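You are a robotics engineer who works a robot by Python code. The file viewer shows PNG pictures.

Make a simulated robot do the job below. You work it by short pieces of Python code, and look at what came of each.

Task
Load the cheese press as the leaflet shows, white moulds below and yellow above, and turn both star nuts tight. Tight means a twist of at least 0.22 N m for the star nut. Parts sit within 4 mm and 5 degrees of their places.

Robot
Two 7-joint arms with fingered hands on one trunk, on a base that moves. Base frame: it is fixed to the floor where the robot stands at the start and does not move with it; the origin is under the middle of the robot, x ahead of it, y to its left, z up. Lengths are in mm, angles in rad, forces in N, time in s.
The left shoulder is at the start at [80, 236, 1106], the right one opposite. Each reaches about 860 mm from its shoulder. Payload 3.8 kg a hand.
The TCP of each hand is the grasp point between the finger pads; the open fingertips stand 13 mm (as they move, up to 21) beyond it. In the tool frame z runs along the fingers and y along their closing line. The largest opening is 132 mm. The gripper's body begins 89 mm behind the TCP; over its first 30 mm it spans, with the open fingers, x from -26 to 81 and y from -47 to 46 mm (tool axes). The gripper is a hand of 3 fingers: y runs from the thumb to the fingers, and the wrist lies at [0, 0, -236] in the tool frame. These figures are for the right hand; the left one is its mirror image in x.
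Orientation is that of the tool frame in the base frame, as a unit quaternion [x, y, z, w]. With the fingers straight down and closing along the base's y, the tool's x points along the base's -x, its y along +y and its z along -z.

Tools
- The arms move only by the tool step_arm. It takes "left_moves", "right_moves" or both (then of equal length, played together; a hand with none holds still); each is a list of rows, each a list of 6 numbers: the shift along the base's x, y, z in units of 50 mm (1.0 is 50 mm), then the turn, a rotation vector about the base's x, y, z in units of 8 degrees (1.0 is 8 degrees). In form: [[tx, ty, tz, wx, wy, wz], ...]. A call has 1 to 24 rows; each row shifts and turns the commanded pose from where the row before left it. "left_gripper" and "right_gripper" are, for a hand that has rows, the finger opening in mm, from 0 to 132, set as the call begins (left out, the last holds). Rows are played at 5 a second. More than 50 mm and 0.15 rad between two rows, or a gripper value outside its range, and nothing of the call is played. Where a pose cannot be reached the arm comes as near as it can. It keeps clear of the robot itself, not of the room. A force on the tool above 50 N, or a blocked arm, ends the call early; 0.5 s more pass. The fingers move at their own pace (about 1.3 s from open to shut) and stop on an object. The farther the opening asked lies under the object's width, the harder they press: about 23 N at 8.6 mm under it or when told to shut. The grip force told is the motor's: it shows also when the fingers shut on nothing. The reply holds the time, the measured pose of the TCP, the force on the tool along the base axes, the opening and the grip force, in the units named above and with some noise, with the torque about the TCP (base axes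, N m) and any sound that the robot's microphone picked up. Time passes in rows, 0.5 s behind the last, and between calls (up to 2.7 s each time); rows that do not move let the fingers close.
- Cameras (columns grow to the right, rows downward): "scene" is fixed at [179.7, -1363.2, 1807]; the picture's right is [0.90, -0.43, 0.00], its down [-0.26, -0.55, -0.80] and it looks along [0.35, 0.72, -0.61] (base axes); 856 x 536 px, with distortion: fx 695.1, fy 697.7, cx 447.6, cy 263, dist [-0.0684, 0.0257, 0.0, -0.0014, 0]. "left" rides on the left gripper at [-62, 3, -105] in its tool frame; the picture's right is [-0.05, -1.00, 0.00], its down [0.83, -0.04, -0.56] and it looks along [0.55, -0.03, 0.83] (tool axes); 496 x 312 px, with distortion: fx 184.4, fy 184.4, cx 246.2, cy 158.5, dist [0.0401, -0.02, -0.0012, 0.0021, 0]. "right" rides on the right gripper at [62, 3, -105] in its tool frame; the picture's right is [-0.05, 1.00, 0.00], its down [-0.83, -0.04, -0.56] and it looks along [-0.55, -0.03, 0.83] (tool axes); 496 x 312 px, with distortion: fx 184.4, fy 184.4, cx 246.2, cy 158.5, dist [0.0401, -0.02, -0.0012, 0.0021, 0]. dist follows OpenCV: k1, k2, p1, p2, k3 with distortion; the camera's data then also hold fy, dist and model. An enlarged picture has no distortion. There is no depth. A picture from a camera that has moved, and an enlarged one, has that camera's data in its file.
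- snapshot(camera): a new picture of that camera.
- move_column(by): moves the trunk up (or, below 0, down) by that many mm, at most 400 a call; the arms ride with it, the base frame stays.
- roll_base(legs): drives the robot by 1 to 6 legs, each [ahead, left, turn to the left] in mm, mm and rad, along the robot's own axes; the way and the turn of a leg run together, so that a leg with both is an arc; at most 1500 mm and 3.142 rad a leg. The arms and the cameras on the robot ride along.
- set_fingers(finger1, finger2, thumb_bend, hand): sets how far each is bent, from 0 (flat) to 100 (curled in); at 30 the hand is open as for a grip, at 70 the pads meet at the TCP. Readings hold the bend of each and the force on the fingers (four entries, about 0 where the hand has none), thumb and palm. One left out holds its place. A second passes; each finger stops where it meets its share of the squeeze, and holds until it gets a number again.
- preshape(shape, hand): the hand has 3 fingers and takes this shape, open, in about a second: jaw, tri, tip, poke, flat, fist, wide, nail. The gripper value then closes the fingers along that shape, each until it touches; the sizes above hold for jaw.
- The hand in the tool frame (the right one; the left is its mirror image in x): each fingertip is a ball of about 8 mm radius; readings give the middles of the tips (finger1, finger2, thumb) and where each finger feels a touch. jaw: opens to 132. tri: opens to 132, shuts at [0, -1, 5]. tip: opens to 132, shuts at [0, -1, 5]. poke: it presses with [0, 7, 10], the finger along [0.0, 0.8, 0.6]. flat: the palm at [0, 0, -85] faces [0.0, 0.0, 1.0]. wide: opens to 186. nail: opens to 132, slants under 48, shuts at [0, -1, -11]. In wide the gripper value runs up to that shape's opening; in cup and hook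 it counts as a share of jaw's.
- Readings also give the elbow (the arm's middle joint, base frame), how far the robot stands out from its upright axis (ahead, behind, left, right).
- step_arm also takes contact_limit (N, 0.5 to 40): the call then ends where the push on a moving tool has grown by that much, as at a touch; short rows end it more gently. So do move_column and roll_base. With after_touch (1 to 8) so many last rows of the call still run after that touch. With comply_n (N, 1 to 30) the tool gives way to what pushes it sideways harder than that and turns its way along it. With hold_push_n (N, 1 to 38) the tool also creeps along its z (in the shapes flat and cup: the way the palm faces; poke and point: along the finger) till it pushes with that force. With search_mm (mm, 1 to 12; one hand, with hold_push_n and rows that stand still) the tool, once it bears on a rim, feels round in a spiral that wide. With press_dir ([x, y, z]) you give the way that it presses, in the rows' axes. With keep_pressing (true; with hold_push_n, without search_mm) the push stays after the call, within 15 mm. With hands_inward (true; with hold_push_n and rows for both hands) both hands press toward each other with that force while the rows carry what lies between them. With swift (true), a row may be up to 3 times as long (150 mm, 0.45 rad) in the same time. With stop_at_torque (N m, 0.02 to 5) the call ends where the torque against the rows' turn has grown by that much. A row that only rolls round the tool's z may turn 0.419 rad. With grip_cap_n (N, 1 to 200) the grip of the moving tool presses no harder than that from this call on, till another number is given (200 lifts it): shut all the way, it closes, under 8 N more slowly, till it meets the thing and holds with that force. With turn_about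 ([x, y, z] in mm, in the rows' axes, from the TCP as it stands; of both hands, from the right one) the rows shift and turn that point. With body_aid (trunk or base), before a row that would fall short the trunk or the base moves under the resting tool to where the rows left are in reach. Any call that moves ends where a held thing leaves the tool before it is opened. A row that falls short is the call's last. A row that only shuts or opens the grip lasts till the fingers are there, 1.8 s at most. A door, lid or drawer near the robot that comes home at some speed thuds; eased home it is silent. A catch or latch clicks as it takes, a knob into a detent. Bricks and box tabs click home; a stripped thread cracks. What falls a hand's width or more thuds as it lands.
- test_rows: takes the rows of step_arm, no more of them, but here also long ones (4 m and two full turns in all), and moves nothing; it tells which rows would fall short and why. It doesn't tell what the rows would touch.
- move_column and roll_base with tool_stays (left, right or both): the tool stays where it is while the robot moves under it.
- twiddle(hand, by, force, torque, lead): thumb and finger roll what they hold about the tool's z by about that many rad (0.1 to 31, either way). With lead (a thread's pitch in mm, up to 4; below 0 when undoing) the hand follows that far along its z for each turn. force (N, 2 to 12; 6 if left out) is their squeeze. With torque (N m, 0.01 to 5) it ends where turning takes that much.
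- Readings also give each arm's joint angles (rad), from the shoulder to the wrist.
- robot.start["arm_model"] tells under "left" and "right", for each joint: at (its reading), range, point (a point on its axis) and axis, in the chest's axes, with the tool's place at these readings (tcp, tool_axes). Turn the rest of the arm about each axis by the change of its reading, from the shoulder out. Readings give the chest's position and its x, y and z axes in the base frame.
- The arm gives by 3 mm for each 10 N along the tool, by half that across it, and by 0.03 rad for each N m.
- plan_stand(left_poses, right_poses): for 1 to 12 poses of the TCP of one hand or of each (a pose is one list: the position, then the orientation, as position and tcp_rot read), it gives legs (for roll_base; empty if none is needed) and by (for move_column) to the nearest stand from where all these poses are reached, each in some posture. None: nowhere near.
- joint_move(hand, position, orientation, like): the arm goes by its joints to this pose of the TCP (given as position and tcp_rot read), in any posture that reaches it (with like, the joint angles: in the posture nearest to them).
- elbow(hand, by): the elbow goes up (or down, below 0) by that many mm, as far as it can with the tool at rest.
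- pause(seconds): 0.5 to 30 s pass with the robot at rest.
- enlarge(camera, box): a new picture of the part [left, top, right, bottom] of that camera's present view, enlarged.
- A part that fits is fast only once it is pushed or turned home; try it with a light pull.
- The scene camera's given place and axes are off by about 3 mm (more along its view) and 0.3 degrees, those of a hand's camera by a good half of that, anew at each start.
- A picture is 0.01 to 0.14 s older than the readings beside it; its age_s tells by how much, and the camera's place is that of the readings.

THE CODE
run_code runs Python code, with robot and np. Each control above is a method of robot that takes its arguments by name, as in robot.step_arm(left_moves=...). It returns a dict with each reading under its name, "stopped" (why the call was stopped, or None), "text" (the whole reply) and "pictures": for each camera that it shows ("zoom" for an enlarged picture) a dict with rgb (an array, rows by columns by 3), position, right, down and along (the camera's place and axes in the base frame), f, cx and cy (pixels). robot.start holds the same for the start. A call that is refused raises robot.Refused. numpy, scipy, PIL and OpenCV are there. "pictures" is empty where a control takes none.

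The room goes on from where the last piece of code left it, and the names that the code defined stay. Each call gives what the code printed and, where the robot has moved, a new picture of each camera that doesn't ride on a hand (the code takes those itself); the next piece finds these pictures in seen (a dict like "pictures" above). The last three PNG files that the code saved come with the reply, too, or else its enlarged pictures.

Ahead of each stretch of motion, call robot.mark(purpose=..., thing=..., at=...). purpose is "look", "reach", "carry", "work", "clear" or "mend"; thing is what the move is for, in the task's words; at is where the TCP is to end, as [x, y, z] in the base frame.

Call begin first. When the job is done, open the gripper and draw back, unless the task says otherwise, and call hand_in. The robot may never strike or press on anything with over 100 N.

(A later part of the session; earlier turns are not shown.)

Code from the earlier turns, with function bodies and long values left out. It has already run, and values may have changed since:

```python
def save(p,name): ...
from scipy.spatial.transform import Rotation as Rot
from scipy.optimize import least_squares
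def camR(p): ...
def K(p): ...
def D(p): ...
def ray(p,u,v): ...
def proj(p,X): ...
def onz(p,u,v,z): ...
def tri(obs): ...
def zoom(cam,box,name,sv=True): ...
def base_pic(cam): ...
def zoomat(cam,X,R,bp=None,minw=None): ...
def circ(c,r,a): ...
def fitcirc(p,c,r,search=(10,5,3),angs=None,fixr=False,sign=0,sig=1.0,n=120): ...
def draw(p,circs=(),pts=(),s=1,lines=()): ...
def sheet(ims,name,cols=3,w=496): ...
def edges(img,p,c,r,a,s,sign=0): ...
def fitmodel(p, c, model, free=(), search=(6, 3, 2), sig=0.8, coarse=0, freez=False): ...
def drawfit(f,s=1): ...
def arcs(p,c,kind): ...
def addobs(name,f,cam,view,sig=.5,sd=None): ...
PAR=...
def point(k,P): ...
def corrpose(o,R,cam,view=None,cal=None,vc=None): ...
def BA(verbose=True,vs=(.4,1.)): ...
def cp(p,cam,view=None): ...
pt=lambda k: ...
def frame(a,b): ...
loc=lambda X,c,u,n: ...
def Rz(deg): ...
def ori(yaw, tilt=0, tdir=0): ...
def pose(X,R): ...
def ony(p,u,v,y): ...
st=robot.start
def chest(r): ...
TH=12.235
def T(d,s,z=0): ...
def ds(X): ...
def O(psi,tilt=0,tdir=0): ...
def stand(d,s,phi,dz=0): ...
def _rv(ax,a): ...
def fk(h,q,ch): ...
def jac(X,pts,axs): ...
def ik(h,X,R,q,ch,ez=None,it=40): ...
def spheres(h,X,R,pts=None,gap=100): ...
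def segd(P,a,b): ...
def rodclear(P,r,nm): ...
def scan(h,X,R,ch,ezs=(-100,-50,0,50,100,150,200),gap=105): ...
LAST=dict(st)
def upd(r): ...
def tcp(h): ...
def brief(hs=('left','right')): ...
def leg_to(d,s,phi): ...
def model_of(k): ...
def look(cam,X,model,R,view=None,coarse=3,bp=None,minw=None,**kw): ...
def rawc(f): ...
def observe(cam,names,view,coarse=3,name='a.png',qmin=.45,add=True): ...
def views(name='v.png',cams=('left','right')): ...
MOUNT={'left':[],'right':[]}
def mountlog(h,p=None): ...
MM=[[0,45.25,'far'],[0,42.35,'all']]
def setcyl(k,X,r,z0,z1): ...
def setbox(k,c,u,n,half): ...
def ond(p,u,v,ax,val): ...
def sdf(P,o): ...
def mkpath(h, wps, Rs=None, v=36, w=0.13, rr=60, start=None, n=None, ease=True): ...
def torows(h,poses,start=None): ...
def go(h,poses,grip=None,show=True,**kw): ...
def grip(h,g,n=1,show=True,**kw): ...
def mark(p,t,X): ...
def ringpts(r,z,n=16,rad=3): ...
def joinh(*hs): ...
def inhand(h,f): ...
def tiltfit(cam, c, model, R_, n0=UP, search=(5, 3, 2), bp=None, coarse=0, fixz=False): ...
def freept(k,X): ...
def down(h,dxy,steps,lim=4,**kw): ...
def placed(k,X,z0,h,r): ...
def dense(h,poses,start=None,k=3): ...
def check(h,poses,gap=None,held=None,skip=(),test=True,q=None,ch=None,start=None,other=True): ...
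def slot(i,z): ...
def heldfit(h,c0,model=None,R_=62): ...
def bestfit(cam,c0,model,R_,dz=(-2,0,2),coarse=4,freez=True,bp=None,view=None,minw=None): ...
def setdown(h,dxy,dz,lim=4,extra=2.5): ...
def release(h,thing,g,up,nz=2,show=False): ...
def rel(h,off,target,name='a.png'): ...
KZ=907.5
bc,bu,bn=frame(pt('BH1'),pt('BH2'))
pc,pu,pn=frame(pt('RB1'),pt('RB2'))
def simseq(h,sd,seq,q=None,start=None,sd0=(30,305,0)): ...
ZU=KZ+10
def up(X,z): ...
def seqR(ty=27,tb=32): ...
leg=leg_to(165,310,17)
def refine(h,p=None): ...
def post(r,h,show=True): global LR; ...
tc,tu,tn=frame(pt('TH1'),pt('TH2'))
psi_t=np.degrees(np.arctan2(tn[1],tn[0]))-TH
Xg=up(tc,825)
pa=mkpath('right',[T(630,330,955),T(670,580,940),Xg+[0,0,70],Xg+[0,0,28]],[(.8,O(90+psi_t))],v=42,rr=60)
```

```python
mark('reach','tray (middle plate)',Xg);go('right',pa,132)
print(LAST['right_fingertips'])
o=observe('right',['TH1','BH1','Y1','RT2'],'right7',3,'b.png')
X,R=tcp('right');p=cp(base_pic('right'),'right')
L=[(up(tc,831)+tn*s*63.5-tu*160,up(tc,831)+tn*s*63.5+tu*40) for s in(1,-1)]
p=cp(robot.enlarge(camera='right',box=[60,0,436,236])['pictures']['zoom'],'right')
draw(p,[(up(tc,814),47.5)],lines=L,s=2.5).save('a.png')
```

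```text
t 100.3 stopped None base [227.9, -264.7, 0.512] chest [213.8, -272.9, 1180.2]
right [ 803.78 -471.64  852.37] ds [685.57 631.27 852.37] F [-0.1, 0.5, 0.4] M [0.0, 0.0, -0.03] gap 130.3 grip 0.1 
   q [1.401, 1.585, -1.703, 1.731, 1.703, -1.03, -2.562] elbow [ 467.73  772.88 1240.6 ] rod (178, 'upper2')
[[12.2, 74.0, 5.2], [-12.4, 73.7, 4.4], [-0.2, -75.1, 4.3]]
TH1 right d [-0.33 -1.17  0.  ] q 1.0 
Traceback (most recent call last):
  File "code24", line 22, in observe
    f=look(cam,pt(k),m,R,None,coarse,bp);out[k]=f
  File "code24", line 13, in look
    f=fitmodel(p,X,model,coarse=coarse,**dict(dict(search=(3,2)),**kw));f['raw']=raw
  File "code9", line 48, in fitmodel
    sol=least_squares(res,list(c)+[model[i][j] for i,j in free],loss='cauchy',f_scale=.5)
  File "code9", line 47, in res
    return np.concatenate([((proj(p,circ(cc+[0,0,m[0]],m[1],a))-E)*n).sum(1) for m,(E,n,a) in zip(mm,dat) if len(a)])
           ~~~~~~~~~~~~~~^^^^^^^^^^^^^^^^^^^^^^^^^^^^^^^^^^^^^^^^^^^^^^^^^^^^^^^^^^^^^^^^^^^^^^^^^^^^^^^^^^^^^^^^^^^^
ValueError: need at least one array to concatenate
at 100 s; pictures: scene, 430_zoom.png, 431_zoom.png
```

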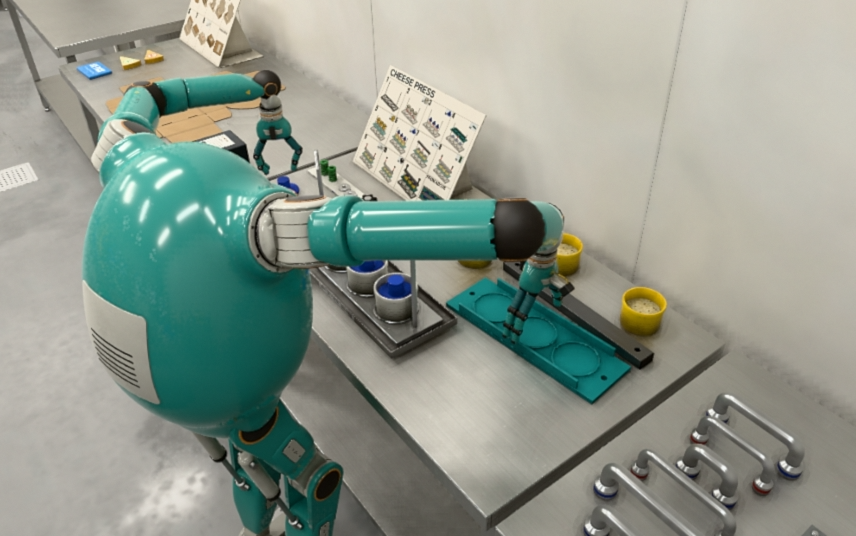

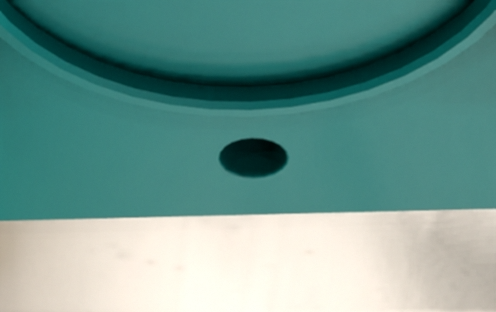

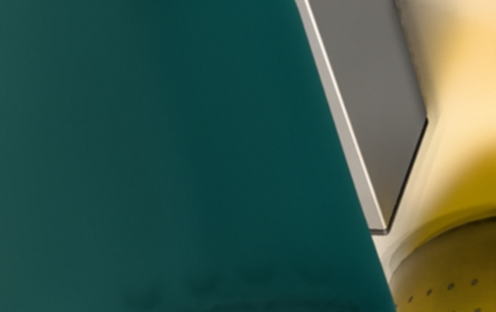

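```python
X,R=tcp('right')
L=[(up(tc,831)+tn*s*63.5-tu*160,up(tc,831)+tn*s*63.5+tu*40) for s in(1,-1)]
p=cp(robot.enlarge(camera='right',box=[40,0,456,262])['pictures']['zoom'],'right')
draw(p,[(up(tc,814),47.5)],lines=L,s=2.8,pts=[X+R@np.array(t) for t in LAST['right_fingertips']]).save('a.png')
print(R.T@(tc-X),np.degrees(Rot.from_matrix(R@O(90+psi_t).T).as_rotvec()))
f=look('right',up(tc,811.2),[[3,49,'far'],[3,46.3,'all']],62,coarse=3,free=[(0,1),(1,1)]);print(f['c']-tc,f['model'],f['q']);drawfit(f,2).save('b.png')
```

```text
[-0.21  1.6  41.13] [-0.03 -0.06  0.19]
[-0.47  0.26 -0.04] [[3, np.float64(48.91184794238578), 'far'], [3, np.float64(46.56330005852593), 'all']] 0.775
at 100 s; pictures: a.png, b.png
```

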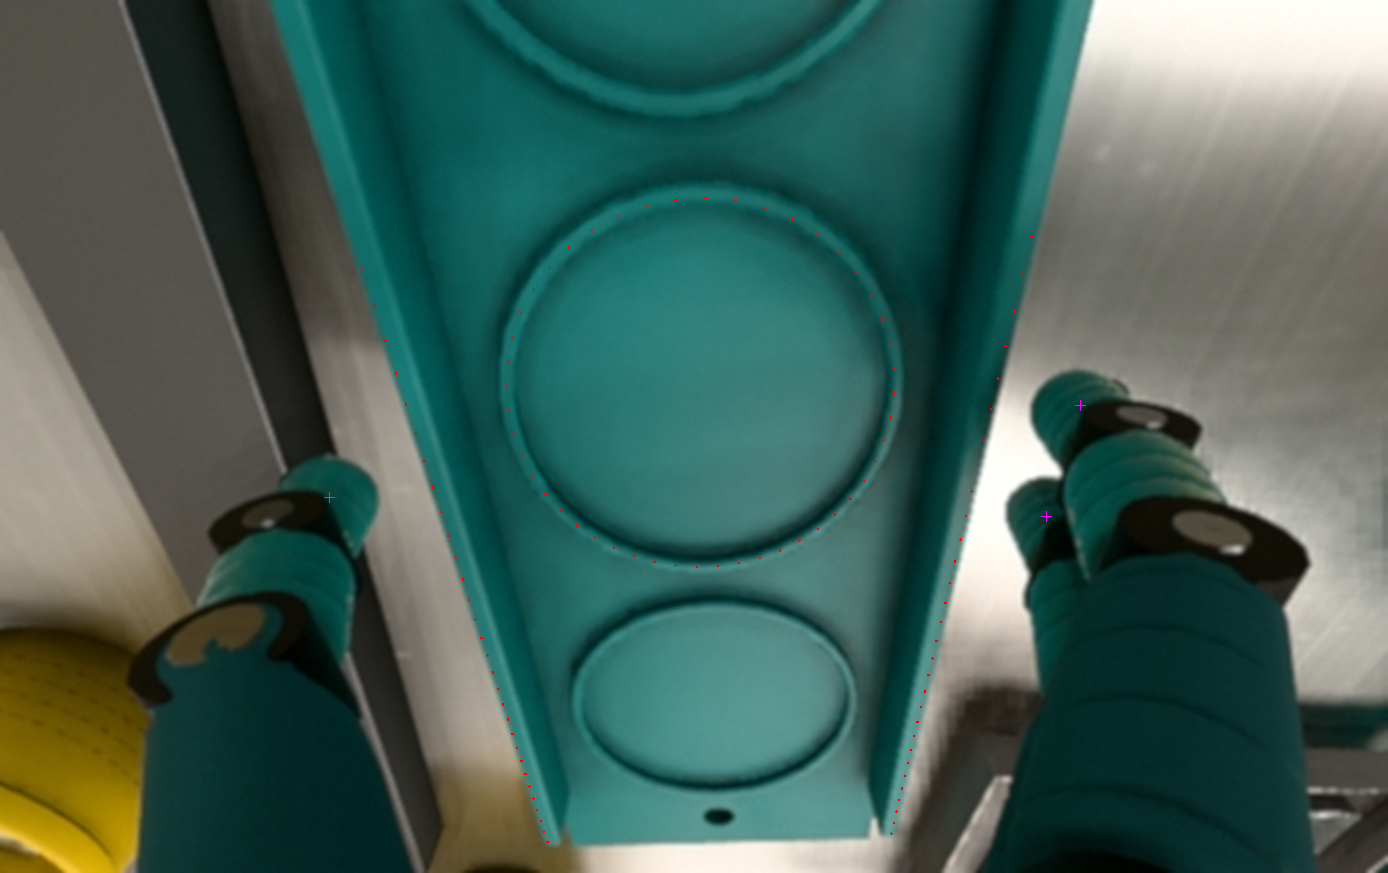

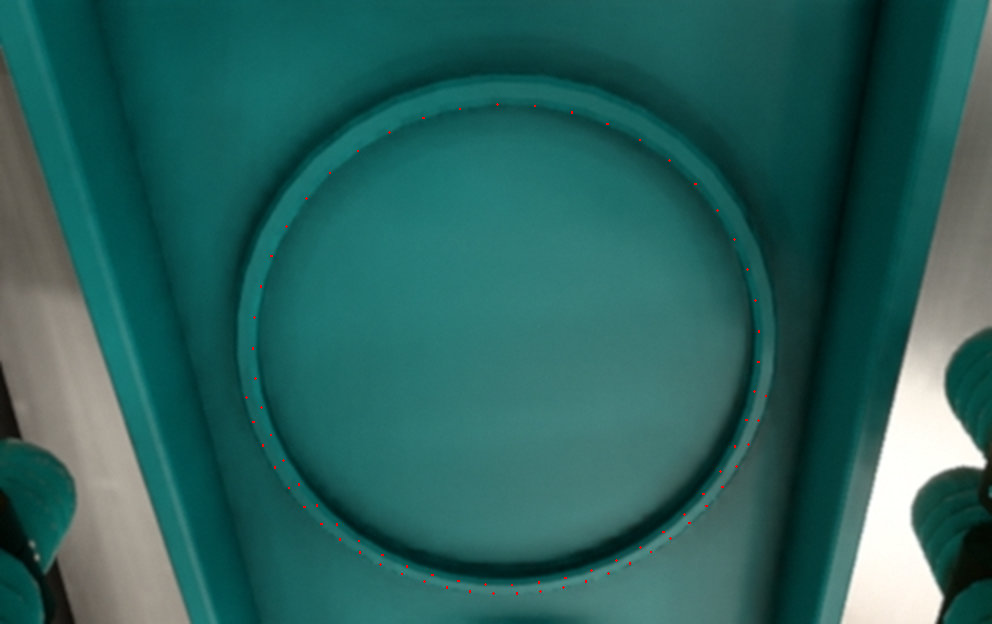

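```python
X,R=tcp('right');Rg=O(90+psi_t);Xg=up(tc,824.5)+[-.4,0,0]+Rg@np.array([0,.6,0])
pa=[(up(Xg,X[2]-5),Rg)]+[(up(Xg,z),Rg) for z in(842,837,832,827.5,824.5)]
go('right',pa,contact_limit=4)
if not LR['stopped']:
    grip('right',100,grip_cap_n=25);print(LAST['right_fingertips'],LAST['right_finger forces'])
    o=observe('right',['TH1'],'x',3,'b.png',add=False);o2=observe('scene',['TH1','TH2'],'x',3,'c.png',add=False)
    X,R=tcp('right');H1=o2['TH1']['c'];H2=o2['TH2']['c'];HO=[R.T@(H-X) for H in(H1,H2)];print(HO,R.T@(o['TH1']['c']-X))
```

```text
EXTRA {'right_touch': [None, None, [0.1, -64.8, -9.1]]}
t 102.0 stopped None base [227.9, -264.6, 0.512] chest [213.7, -272.8, 1180.2]
right [ 800.17 -470.69  825.87] ds [682.25 629.57 825.87] F [1.0, 1.3, 0.9] M [-0.02, -0.06, 0.03] gap 132.1 grip 0.0 
   q [1.349, 1.552, -1.714, 1.716, 1.674, -0.969, -2.546] elbow [ 471.81  768.24 1227.9 ] rod (175, 'upper2')
EXTRA {'left_mean force': [0.11, 0.14, 0.02], 'right_mean force': [0.97, 0.22, 0.15], 'right_touch': [[11.6, 64.2, -2.4], [-11.1, 64.0, -1.7], [0.5, -63.4, -9.2]]}
t 103.2 stopped None base [227.9, -264.7, 0.512] chest [213.9, -272.8, 1180.2]
right [ 799.81 -470.32  824.63] ds [681.97 629.13 824.63] F [1.9, 1.9, 0.7] M [-0.02, 0.09, 0.02] gap 125.7 grip 23.0 
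   q [1.349, 1.55, -1.712, 1.712, 1.677, -0.972, -2.548] elbow [ 473.03  766.86 1225.9 ] rod (175, 'upper2')
[[12.2, 70.3, 5.2], [-12.5, 69.9, 6.2], [0.4, -70.2, 4.9]] [11.9, 12.0, 0.1, 0.0, 26.2, 0.1]
TH1 right d [-1.4  -0.17  0.  ] q 1.0 
TH1 scene d [-0.2  -0.07  0.  ] q 1.0 
TH2 scene d [-0.34 -0.31  0.  ] q 1.0 
[array([-177.63,   -1.7 ,   13.49]), array([182.53,  -1.17,  13.29])] [-177.92   -0.54   13.48]
at 103 s; pictures: scene, b.png, c.png
```

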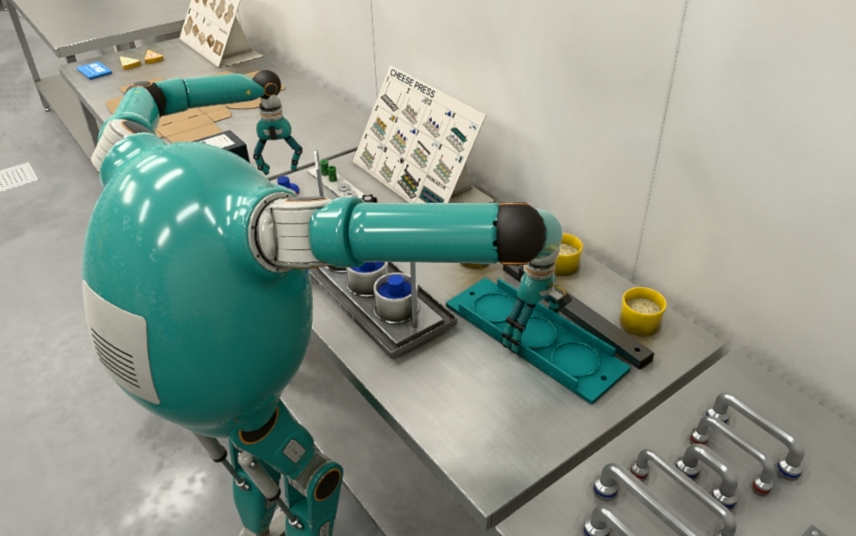

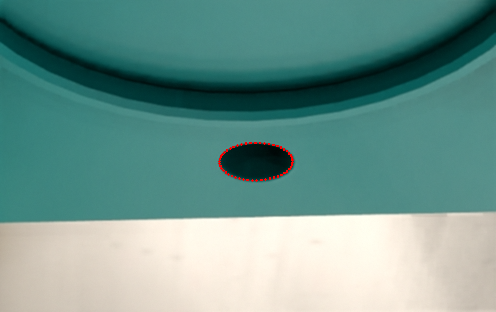

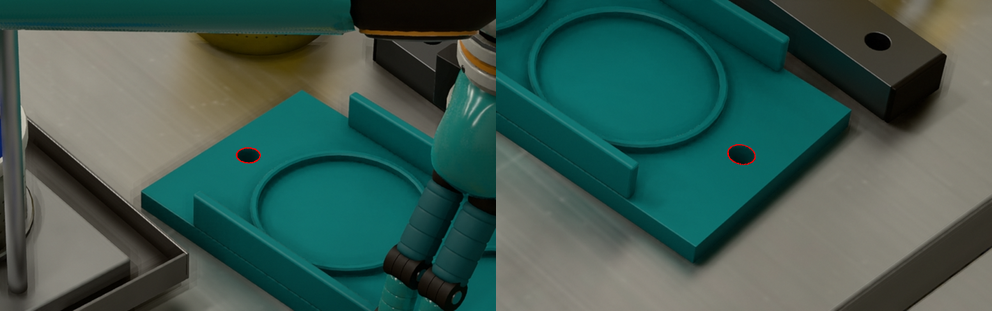

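```python
def boxpts(hx,hy,z0,z1,cx=0,step=20,rad=2):
    P=[[x+cx,y,z] for x in np.linspace(-hx+rad,hx-rad,int(2*hx/step)+1) for y in np.linspace(-hy+rad,hy-rad,max(3,int(2*hy/step)+1)) for z in(z0+rad,z1-rad)]
    return np.array(P),np.full(len(P),rad)
HT=boxpts(200,63.5,13,25,2.4,step=8)
ho=(HO[0]+HO[1])/2;ho[1]=-.9;du=HO[1]-HO[0];print(np.degrees(np.arctan2(du[1],du[0])))
pc,pu,pn=frame(pt('RB1'),pt('RB2'));psi_p=np.degrees(np.arctan2(pn[1],pn[0]))-TH
Rp=O(90+psi_p);Xp=up(pc,PAR['rtz']+11.5+13)-Rp@ho
X,R=tcp('right')
pcar=mkpath('right',[up(X,1010),T(640,570,1160),up(Xp,1160),Xp],[(.1,R),(.7,Rp)],v=36,rr=70)
q=check('right',pcar,127,HT,skip=('tray','table'));print(Xp)
```

```text
0.08464323472030053
right 63 rows; ikerr 0.0 q [ 2.12  1.04 -1.36  2.1   2.11 -1.52 -1.34] elbow [ 534.43  590.   1362.06] | [(13, 'rod1', 'held', 62), (13, 'rod2', 'held', 62), (17, 'bar', 'held', 2), (26, 'press', 'held', 0)]
   21 rows: every row is in reach
[ 540.48 -184.1  1125.53]
at 103 s; pictures: scene
```

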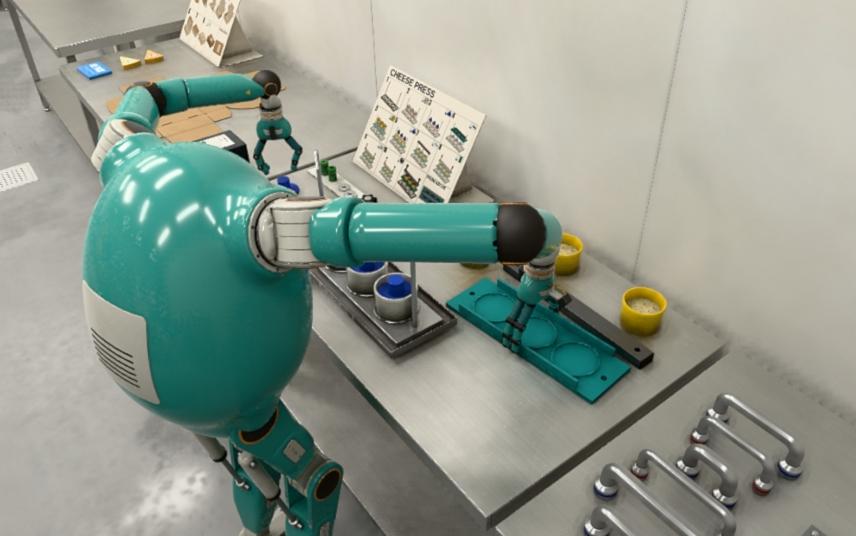

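```python
pcar=mkpath('right',[up(X,1010),T(640,570,1165),up(Xp,1165),Xp+[0,0,8]],[(.1,R),(.7,Rp)],v=36,rr=70)
mark('carry','tray (middle plate)',up(Xp,932));go('right',pcar)
X,R=tcp('right');Hs=[X+R@h for h in HO];print([H-pt(k) for H,k in zip(Hs,('RT1','RT2'))])
views('v.png',('right',))
ims=[]
for H in Hs:
    p=cp(zoomat('scene',H-[0,0,10],45),'scene');ims.append(draw(p,[(H,6.5)],pts=[pt('RT1'),pt('RT2')]))
p=cp(zoomat('right',Hs[0],25),'right');ims.append(draw(p,[(Hs[0],6.5)],s=1.5))
sheet(ims,'a.png',2,744)
```

```text
EXTRA {'right_touch': [[12.1, 62.5, -2.0], [-11.7, 62.8, -2.6], [-0.3, -65.0, -7.2]]}
t 107.8 stopped None base [227.9, -264.7, 0.512] chest [213.1, -273.6, 1181.9]
right [ 539.7  -184.67 1132.86] ds [ 488.31  294.85 1132.86] F [0.4, -0.2, -6.7] M [0.01, 0.0, -0.03] gap 125.6 grip 22.6 
   q [2.136, 1.037, -1.375, 2.086, 2.133, -1.522, -1.349] elbow [ 527.24  591.88 1368.6 ] rod (170, 'cam2')
[array([ 0.61, -0.24, 31.2 ]), array([-1.11, -0.77, 32.47])]
at 108 s; pictures: scene, v.png, a.png
```

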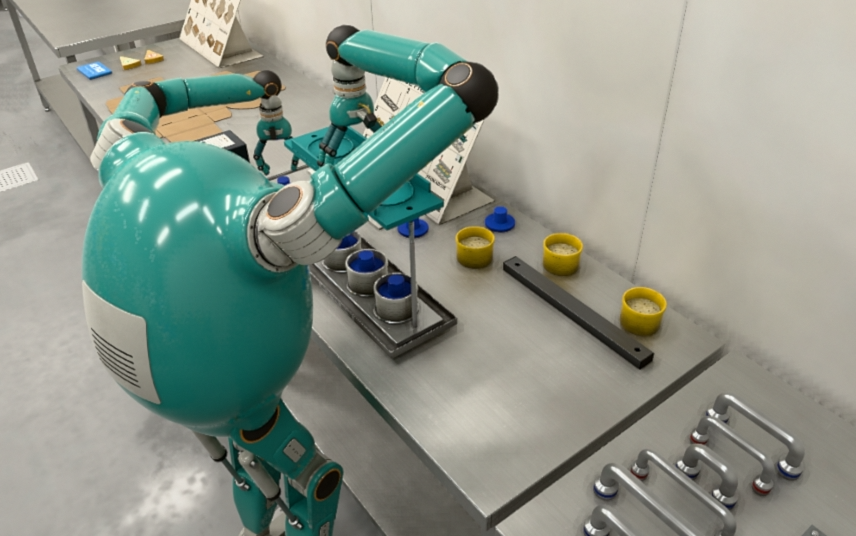

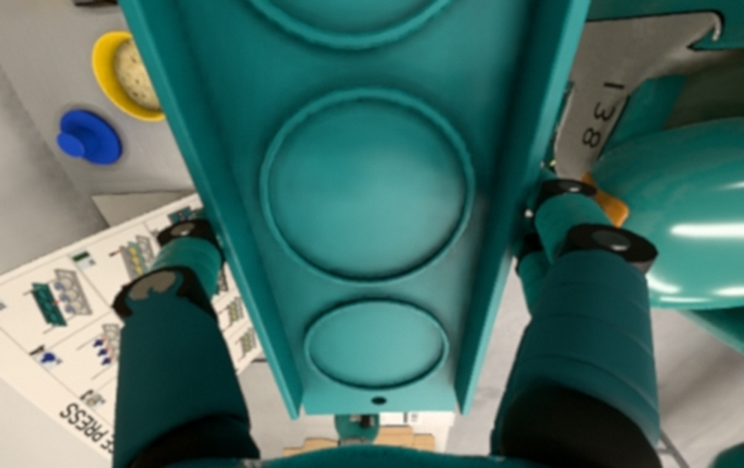

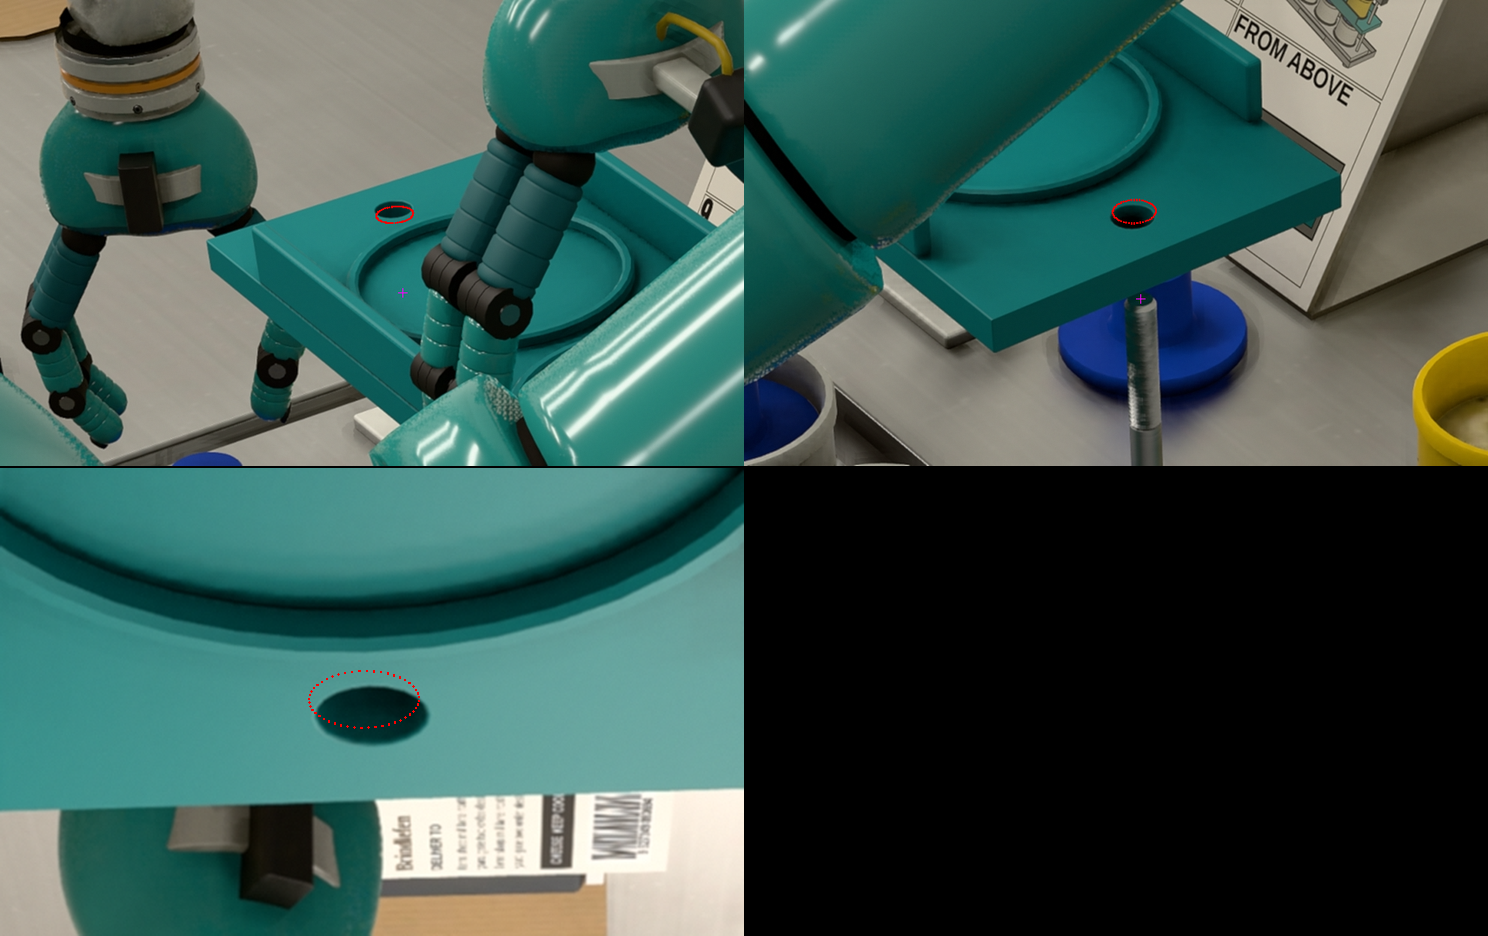

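```python
TRM=[[3,48.9,'far'],[3,46.56,'all']]
def rayres(f,X,sig):
    o=np.array(f['p']['position']);d=f['c']-o;d/=np.linalg.norm(d);e=(X-o)-d*((X-o)@d);return e/sig
def beampose(Hs,ring=True,hand='right',near=0,extra=None,name='a.png',use=(0,1)):
    bs=base_pic('scene');bh=base_pic(hand);HMOD=[[0,6.5,'all']]
    fs=[look('scene',H,HMOD,22,coarse=5,bp=bs,minw=70) for H in Hs]
    fh=look(hand,Hs[near],HMOD,22,coarse=6,bp=bh,minw=60)
    c0=(Hs[0]+Hs[1])/2;fr=bestfit(hand,c0,TRM,62,bp=bh,coarse=3) if ring else None
    def H(x):
        u=np.array([np.cos(x[3])*np.cos(x[4]),np.sin(x[3])*np.cos(x[4]),np.sin(x[4])]);return [x[:3]-180*u,x[:3]+180*u]
    def res(x):
        h=H(x);r=[rayres(fs[i],h[i],.3) for i in use]+[rayres(fh,h[near],.6)]
        if ring: r+=[rayres(fr,x[:3],.7),[(x[2]-fr['c'][2])/1.2]]
        if extra: r.append(extra(x,h))
        return np.concatenate(r)
    u0=Hs[1]-Hs[0];s=least_squares(res,np.r_[c0,np.arctan2(u0[1],u0[0]),0]);h=H(s.x)
    cov=np.linalg.inv(s.jac.T@s.jac)
    print('q',[round(f['q'],2) for f in fs+[fh]+([fr] if ring else [])],'res',np.round(res(s.x),1),'sd',np.sqrt(np.diag(cov))*[1,1,1,180,180])
    for i in(0,1): print(' hole',i+1,'- rod tip (d,s,z)',ds(h[i]-pt('RT%d'%(i+1))))
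    sheet([drawfit(f) for f in fs+[fh]+([fr] if ring else [])],name,4,370);return h
bs=base_pic('scene');f=look('scene',pt('RT2'),[[0,4,'all']],15,coarse=2,minw=60,view='scene0');print('rod2 tip check',f['c']-pt('RT2'),f['q'])
Hm=beampose(Hs)
```

```text
rod2 tip check [0.   0.37 0.  ] 0.73
q [np.float64(1.0), np.float64(0.88), np.float64(0.66), np.float64(0.82)] res [-0.8 -0.  -0.4 -0.2 -0.1 -0.2  1.2  0.4  0.4  0.9 -0.3 -0.2  1.9] sd [0.28 0.78 0.52 0.25 0.26]
 hole 1 - rod tip (d,s,z) [ 0.59 -1.05 32.49]
 hole 2 - rod tip (d,s,z) [-1.01 -1.06 29.62]
at 108 s; pictures: a.png
```

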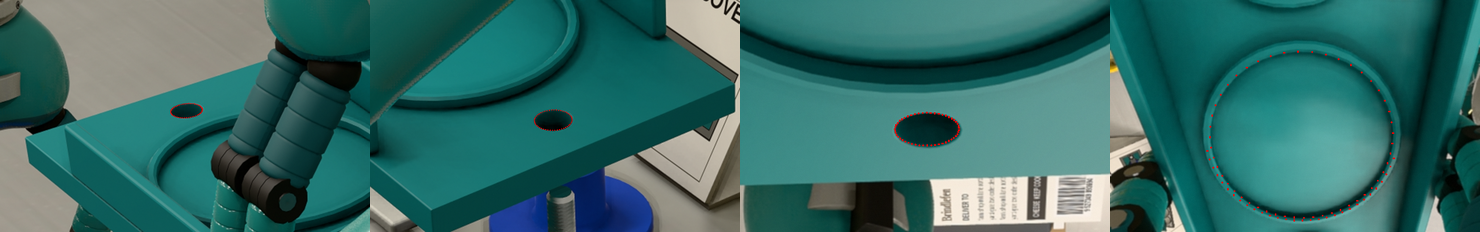

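```python
def align(h,Hm,ztop):
    X,R=tcp(h);Tg=[up(pt('RT1'),ztop),up(pt('RT2'),ztop)]
    a=Hm[1]-Hm[0];b=Tg[1]-Tg[0];a/=np.linalg.norm(a);b/=np.linalg.norm(b);Q=Rot.from_rotvec(np.cross(a,b)).as_matrix()
    cm=(Hm[0]+Hm[1])/2;ct=(Tg[0]+Tg[1])/2
    return ct+Q@(X-cm),Q@R,Tg
Xn,Rn,Tg=align('right',Hm,PAR['rtz']+14.5)
X,R=tcp('right')
go('right',[(up(Xn,X[2]-7),Rn),(up(Xn,X[2]-13),Rn),(Xn,Rn)],contact_limit=3)
Hm=beampose(Tg)
```

```text
EXTRA {'right_touch': [[11.9, 63.0, -2.2], [-11.9, 62.8, -1.1], [0.3, -64.9, -8.3]]}
t 108.9 stopped None base [227.9, -264.7, 0.512] chest [212.8, -273.7, 1181.9]
right [ 540.47 -185.82 1117.17] ds [ 488.81  296.14 1117.17] F [0.0, 0.4, -6.8] M [0.01, 0.02, -0.02] gap 125.6 grip 23.2 
   q [2.105, 1.037, -1.386, 2.117, 2.096, -1.492, -1.333] elbow [ 534.26  588.28 1363.1 ] rod (156, 'cam2')
q [np.float64(0.88), np.float64(0.83), np.float64(0.52), np.float64(0.84)] res [-0.2  0.1  0.  -0.1 -0.  -0.1  0.1 -0.1 -0.3  0.4  0.1  0.   0.8] sd [0.28 0.78 0.53 0.25 0.26]
 hole 1 - rod tip (d,s,z) [ 0.42 -0.88 16.1 ]
 hole 2 - rod tip (d,s,z) [-0.41 -0.9  11.93]
at 109 s; pictures: scene, a.png
```

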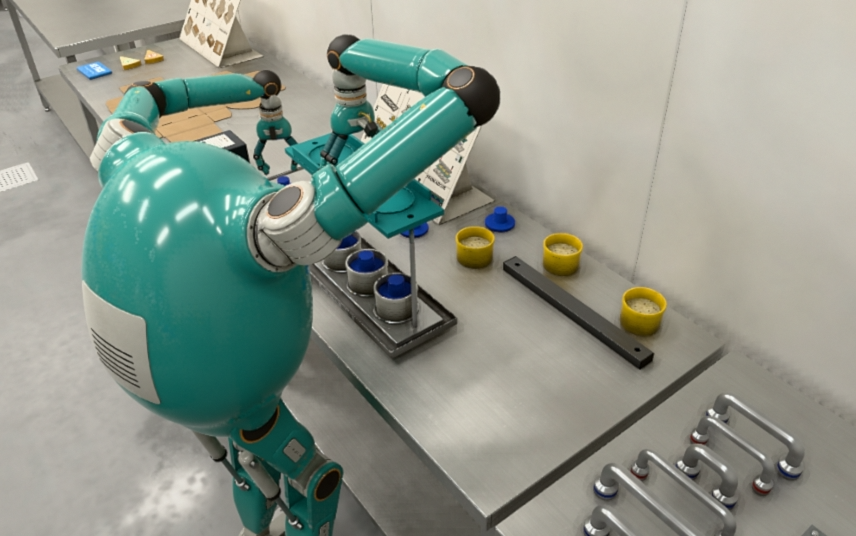

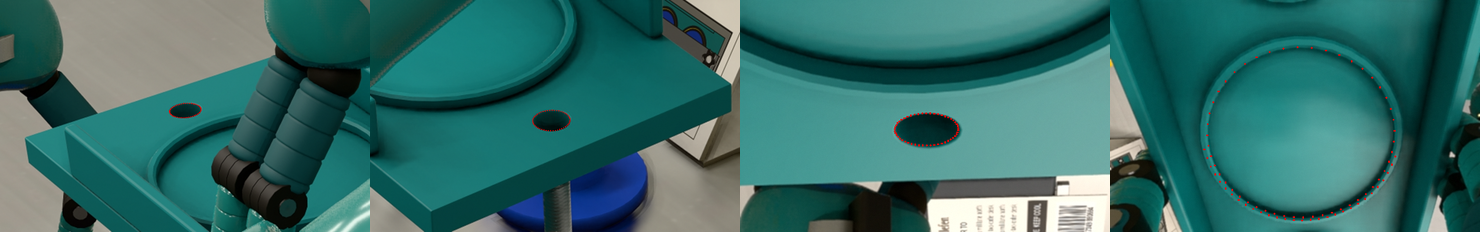

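```python
X,R=tcp('right');print([R.T@(h-X) for h in Hm],np.degrees(Rot.from_matrix(R@Rn.T).as_rotvec()))
Xn,Rn,Tg=align('right',Hm,PAR['rtz']+13)
pa=[(Xn,Rn)]+[(Xn-[0,0,z],Rn) for z in(2,4,6,8.5,11.5,15,19)]
go('right',pa,contact_limit=2.5)
X2,R2=tcp('right');Hs=[X2+R2@(R.T@(h-X)) for h in Hm]
ims=[]
for H in Hs:
    p=cp(zoomat('scene',H,25,minw=70),'scene');ims.append(draw(p,[(H,6.5)],pts=[pt('RT1'),pt('RT2')]))
p=cp(zoomat('right',Hs[0],25),'right');ims.append(draw(p,[(Hs[0],6.5)],s=1.5,pts=[pt('RT1')]))
sheet(ims,'a.png',2,744)
```

```text
[array([-180.13,   -1.2 ,   13.2 ]), array([179.84,  -1.4 ,  17.83])] [ 0.52  0.2  -0.22]
EXTRA {'right_touch': [[12.7, 63.4, -2.4], [-12.7, 63.7, -1.6], [-0.1, -65.9, -8.2]], 'stopped in row 8 (right hand)': "the force on the tool changed by as much as was asked; the commanded pose now lies on the row's line, as far along as the tool got"}
t 111.0 stopped stopped in row 8 (right hand): the force on the tool changed by as much as was asked; the commanded pose now lies on the row's line, as far along as the tool got base [227.8, -264.7, 0.512] chest [212.5, -274.3, 1180.7]
right [ 541.07 -186.67 1104.02] ds [ 489.22  297.09 1104.02] F [-0.1, 0.3, -6.3] M [0.05, 0.0, 0.03] gap 125.6 grip 23.4 
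   q [2.105, 1.023, -1.414, 2.128, 2.077, -1.48, -1.333] elbow [ 538.02  585.11 1359.3 ] rod (148, 'cam2')
at 111 s; pictures: scene, a.png
```

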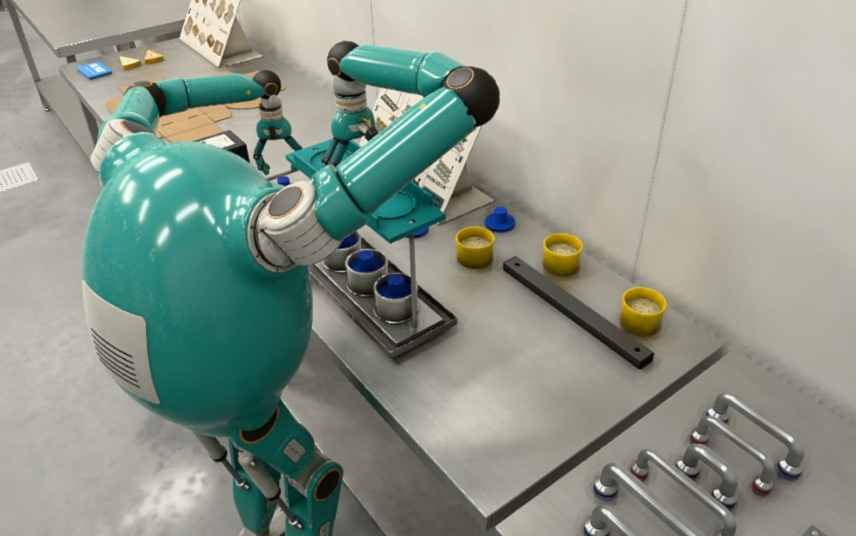

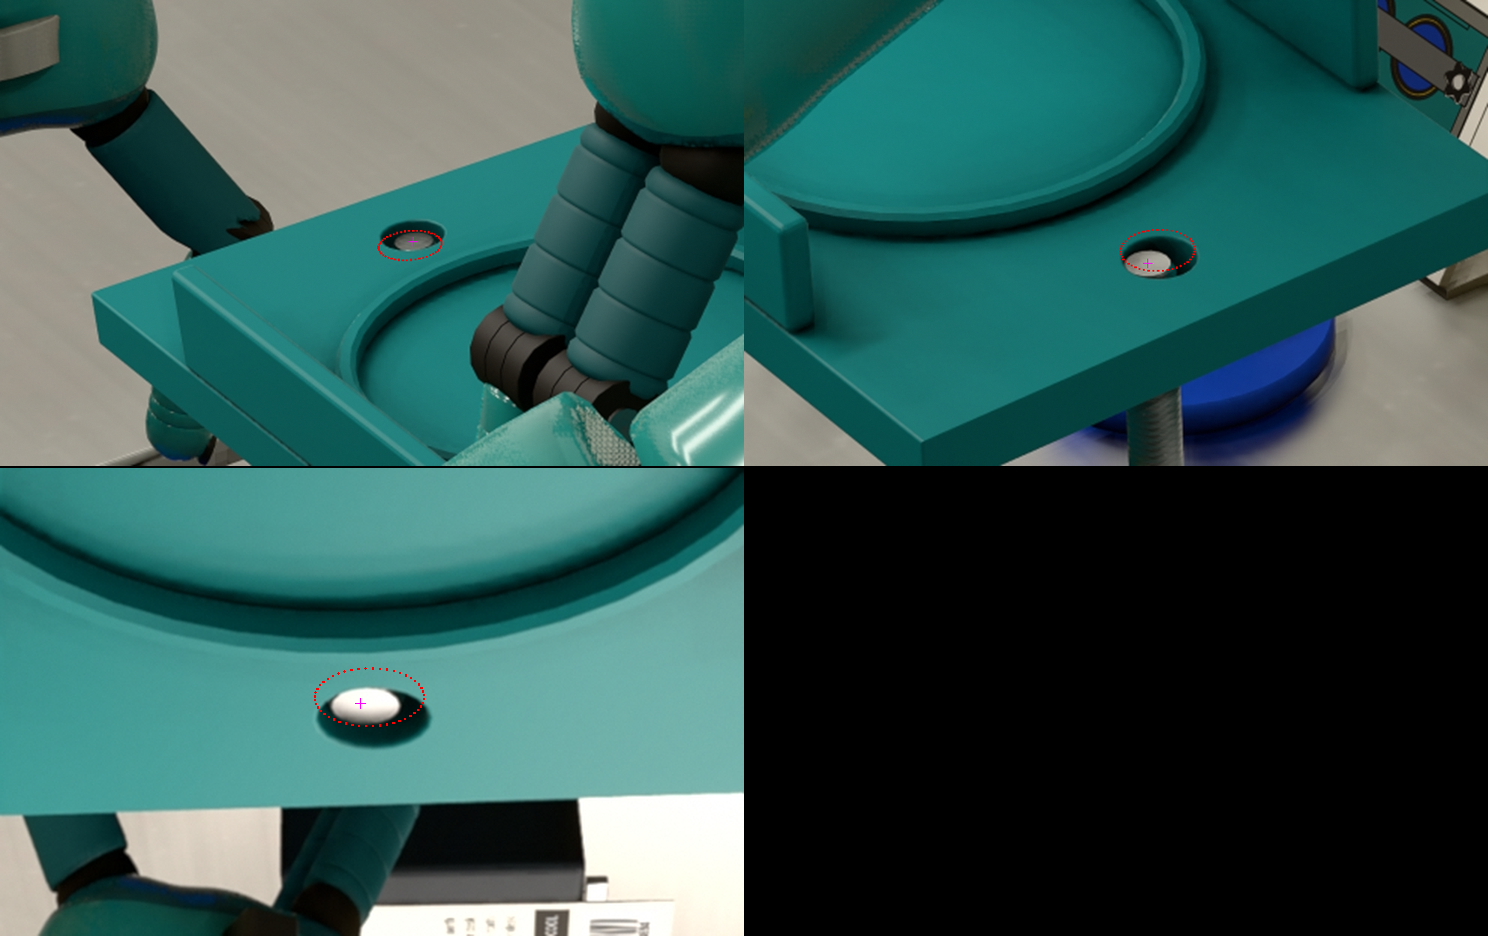

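```python
X,R=tcp('right');Rn=Rot.from_rotvec([0,0,-.005]).as_matrix()@R
Rn=Rot.from_rotvec(pn*.008).as_matrix()@Rn
print((Rn@np.array([180,0,0])-R@np.array([180,0,0])))
```

```text
[-0.87 -0.22 -1.44]
at 111 s; pictures: none, as the robot has not moved
```

```python
Rn=Rot.from_rotvec(-pn*.014).as_matrix()@Rot.from_rotvec([0,0,-.005]).as_matrix()@R
zend=KZ+11.5+15.5
pa=mkpath('right',[up(X,zend+12)],[(.15,Rn)],v=17)
go('right',pa)
X,R=tcp('right')
if not LR['stopped']:
    setdown('right',[0,0],X[2]-zend,lim=7,extra=4)
ims=[]
for i in(1,2):
    H=up(pt('RT%d'%i),KZ+11.5);p=cp(zoomat('scene',H,45,minw=70),'scene');ims.append(draw(p,[(H,6.5)]))
sheet(ims,'a.png',2,744)
```

```text
EXTRA {'right_touch': [[12.1, 63.2, -0.7], [-11.4, 63.4, -1.1], [0.2, -64.7, -9.3]]}
t 113.6 stopped None base [227.9, -264.7, 0.512] chest [214.9, -271.8, 1179.2]
right [ 541.82 -186.96  945.98] ds [489.89 297.54 945.98] F [-0.3, -0.1, -7.0] M [0.03, -0.02, -0.03] gap 124.6 grip 22.9 
   q [1.862, 0.895, -1.623, 2.232, 1.67, -1.253, -1.166] elbow [ 575.19  560.94 1281.7 ] rod (90, 'cam2')
EXTRA {'right_touch': [[12.1, 62.7, -0.1], [-12.2, 63.0, -1.7], [0.6, -65.9, -9.0]]}
t 115.2 stopped None base [227.9, -264.7, 0.512] chest [214.6, -271.9, 1179.3]
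right [ 540.29 -185.35  933.99] ds [488.74 295.64 933.99] F [0.1, 2.0, -1.6] M [0.0, 0.04, 0.0] gap 124.6 grip 23.5 
   q [1.836, 0.881, -1.639, 2.227, 1.634, -1.241, -1.157] elbow [ 575.27  558.19 1274.  ] rod (92, 'cam2')
at 115 s; pictures: scene, a.png
```

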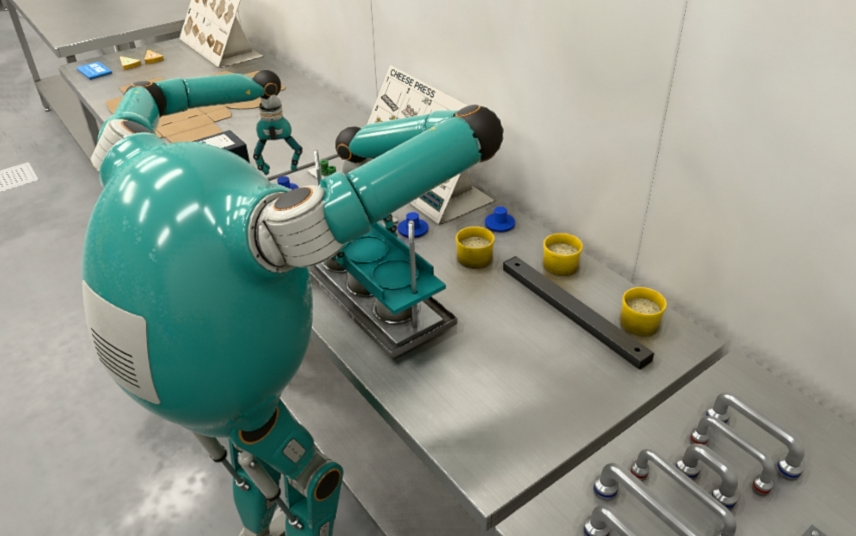

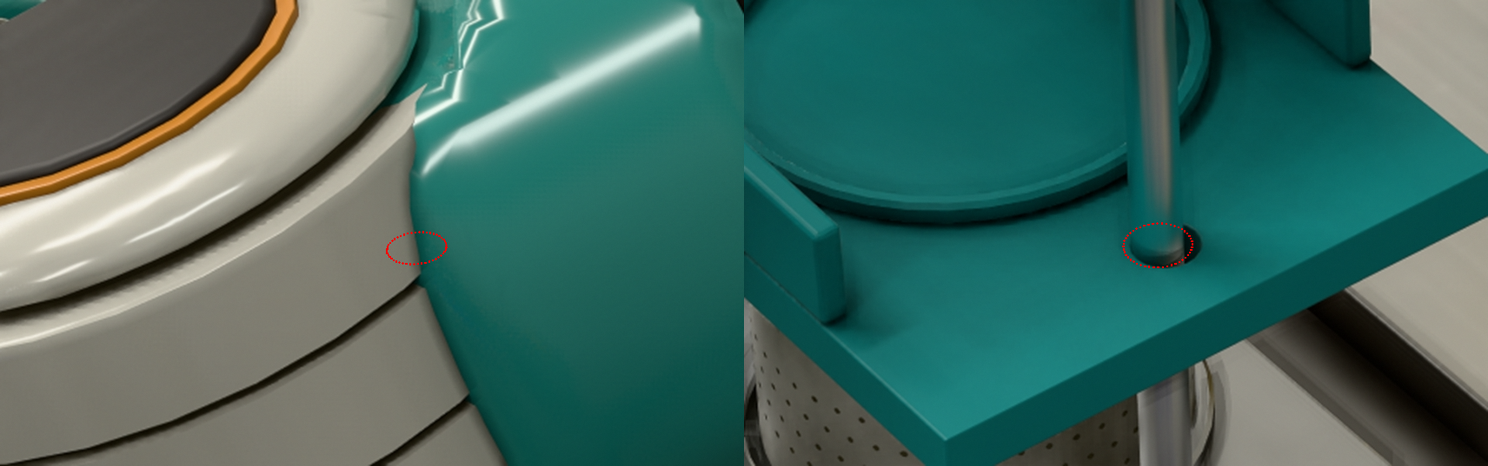

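```python
X,R=tcp('right');X1=X+R@np.array([0,-1.0,0])
mark('clear','tray (middle plate)',X1+[0,0,50])
go('right',[(X,R),(X1,R),(X1+[0,0,6],R),(X1+[0,0,24],R),(X1+[0,0,50],R)],132)
ZU=919.
setbox('tray',[pc[0],pc[1],ZU-5.5],pu,pn,[200,63.6,5.6])
for s,nm in((1,'flangeF'),(-1,'flangeN')): setbox(nm,up(pc,ZU+11)+pn*s*61.5,pu,pn,[160,2.2,11])
bp=base_pic('right');ims=[];TP={}
for i in(1,2,3):
    for cam in('right','scene'):
        try:
            f=bestfit(cam,slot(i,ZU),TRM,62,freez=(cam=='right' and i==2),dz=(-1,0,1) if (cam=='right' and i==2) else (0,),coarse=3);print(i,cam,ds(f['c']-slot(i,ZU)),round(f['q'],2));ims.append(drawfit(f));TP[i,cam]=f
        except Exception as e: print(i,cam,e)
f=tiltfit('right',TP[2,'right']['c'],TRM,62);print(ds(f['n'])*57.3)
sheet(ims,'a.png')
```

```text
t 117.7 stopped None base [227.8, -264.7, 0.512] chest [214.6, -271.9, 1179.2]
right [ 541.55 -185.75  980.54] ds [489.89 296.3  980.54] F [-0.3, -0.8, -0.7] M [0.0, -0.01, -0.01] gap 131.3 grip 0.0 
   q [1.906, 0.929, -1.56, 2.227, 1.763, -1.307, -1.199] elbow [ 568.54  567.07 1298.5 ] rod (91, 'cam2')
1 right [1.06 0.97 0.  ] 0.44
1 scene [-2.74 -3.93  0.  ] 0.21
2 right [ 1.19 -0.66 -0.63] 0.78
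2 scene [0.64 2.62 0.  ] 0.41
3 right [0.88 1.95 0.  ] 0.2
3 scene [0.35 2.58 0.  ] 0.42
[ 1.91 -2.14 57.23]
at 118 s; pictures: scene, a.png
```

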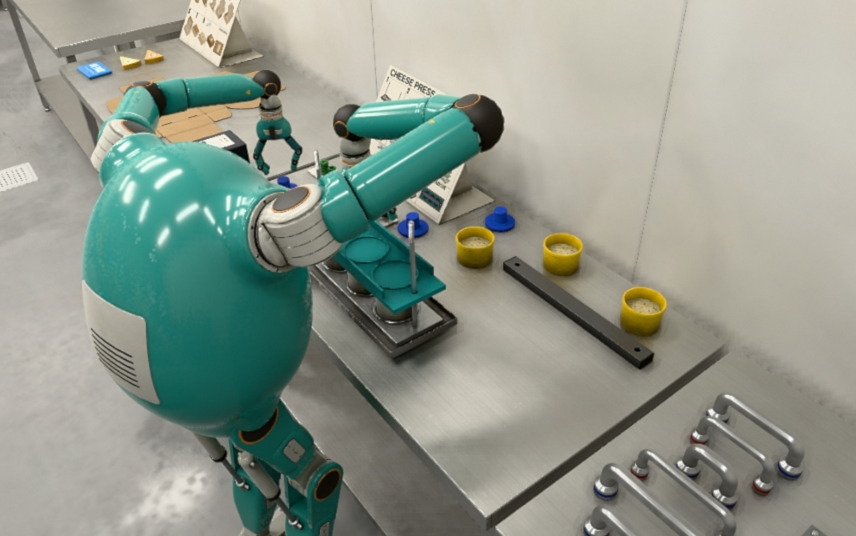

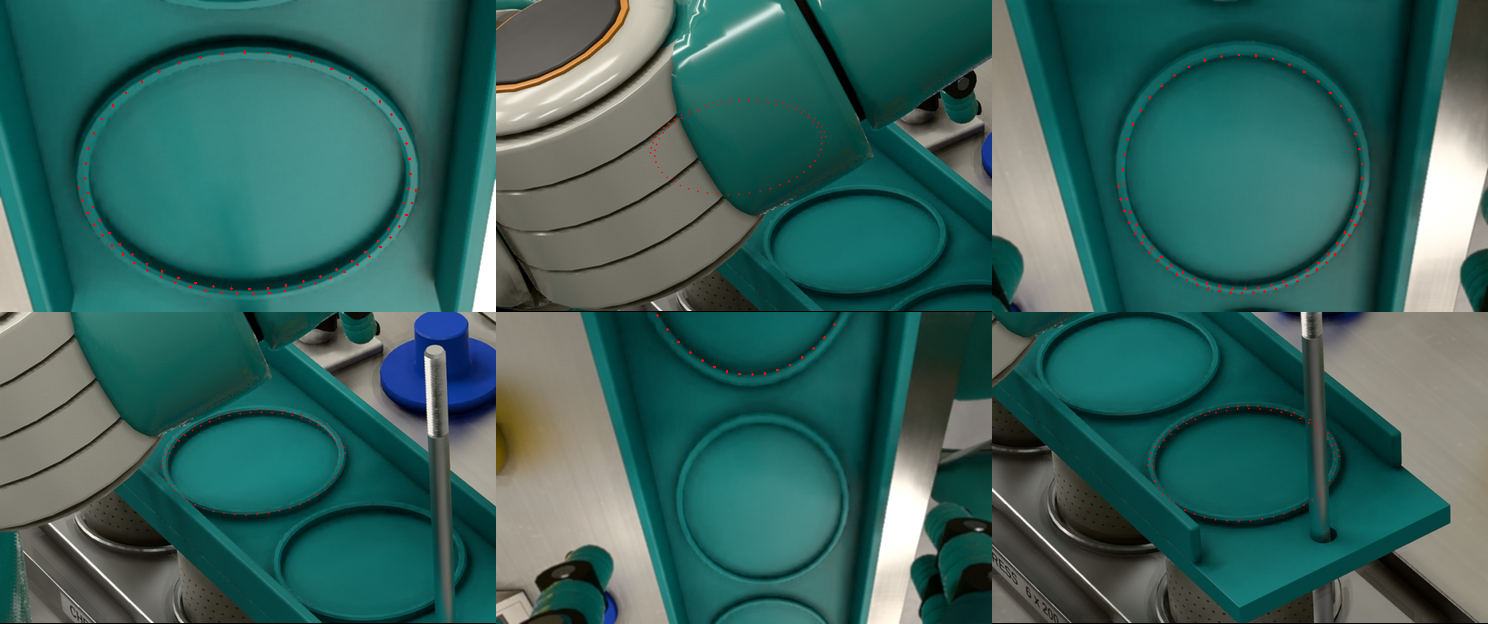

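```python
Xg=pt('Y1')-[0,0,14];X,R=tcp('right')
pa=mkpath('right',[T(620,310,985),Xg+[0,0,110],Xg],[(.7,O(60))],v=40,rr=60)
q=check('right',pa,110)
mark('reach','yellow mould',Xg);go('right',pa,110)
f=bestfit('right',pt('Y1'),MM,62);print(f['c']-pt('Y1'),f['q'],inhand('right',f));drawfit(f,1.5).save('b.png')
addobs('Y1',rawc(f),'right','right8',.3,.7)
o=observe('right',['BH1','B4','Y2','B3'],'right8',3,'a.png')
p=cp(zoomat('scene',up(pc,ZU)+pu*130,130),'scene')
cs=[up(pc,ZU)+pu*a+pn*(b+1) for a,b in[(200,63.5),(200,-63.5),(-200,-63.5),(-200,63.5)]]
draw(p,lines=[(cs[i],cs[(i+1)%4]) for i in range(4)],s=1.5).save('c.png')
```

```text
right 33 rows; ikerr 0.0 q [ 1.58  0.82 -1.66  1.22  1.75 -1.19 -1.63] elbow [ 585.03  558.88 1190.  ] | [(7, 'Y1', 'dist', 32), (26, 'flangeN', 'dist', 0), (27, 'flangeF', 'dist', 10), (33, 'table', 'dist', 32), (42, 'bar', 'dist', 32)]
   11 rows: every row is in reach
t 120.3 stopped None base [227.9, -264.7, 0.512] chest [215.1, -271.7, 1178.8]
right [ 817.09 -174.63  847.41] ds [761.52 343.82 847.41] F [-0.1, -0.2, 0.0] M [-0.02, -0.02, -0.03] gap 109.5 grip 0.1 
   q [1.578, 0.812, -1.656, 1.204, 1.752, -1.201, -1.637] elbow [ 583.44  559.25 1189.3 ] rod (63, 'upper2')
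[ 0.05 -0.47 -0.39] 0.9 [ -0.87   0.43 -13.65]
BH1 right d [-0.09 -0.43  0.  ] q 0.94 
B4 right d [-0.64 -0.97  0.  ] q 0.66 
Traceback (most recent call last):
  File "code24", line 22, in observe
    f=look(cam,pt(k),m,R,None,coarse,bp);out[k]=f
  File "code24", line 13, in look
    f=fitmodel(p,X,model,coarse=coarse,**dict(dict(search=(3,2)),**kw));f['raw']=raw
  File "code9", line 48, in fitmodel
    sol=least_squares(res,list(c)+[model[i][j] for i,j in free],loss='cauchy',f_scale=.5)
  File "code9", line 47, in res
    return np.concatenate([((proj(p,circ(cc+[0,0,m[0]],m[1],a))-E)*n).sum(1) for m,(E,n,a) in zip(mm,dat) if len(a)])
           ~~~~~~~~~~~~~~^^^^^^^^^^^^^^^^^^^^^^^^^^^^^^^^^^^^^^^^^^^^^^^^^^^^^^^^^^^^^^^^^^^^^^^^^^^^^^^^^^^^^^^^^^^^
ValueError: need at least one array to concatenate
at 120 s; pictures: scene, b.png
```

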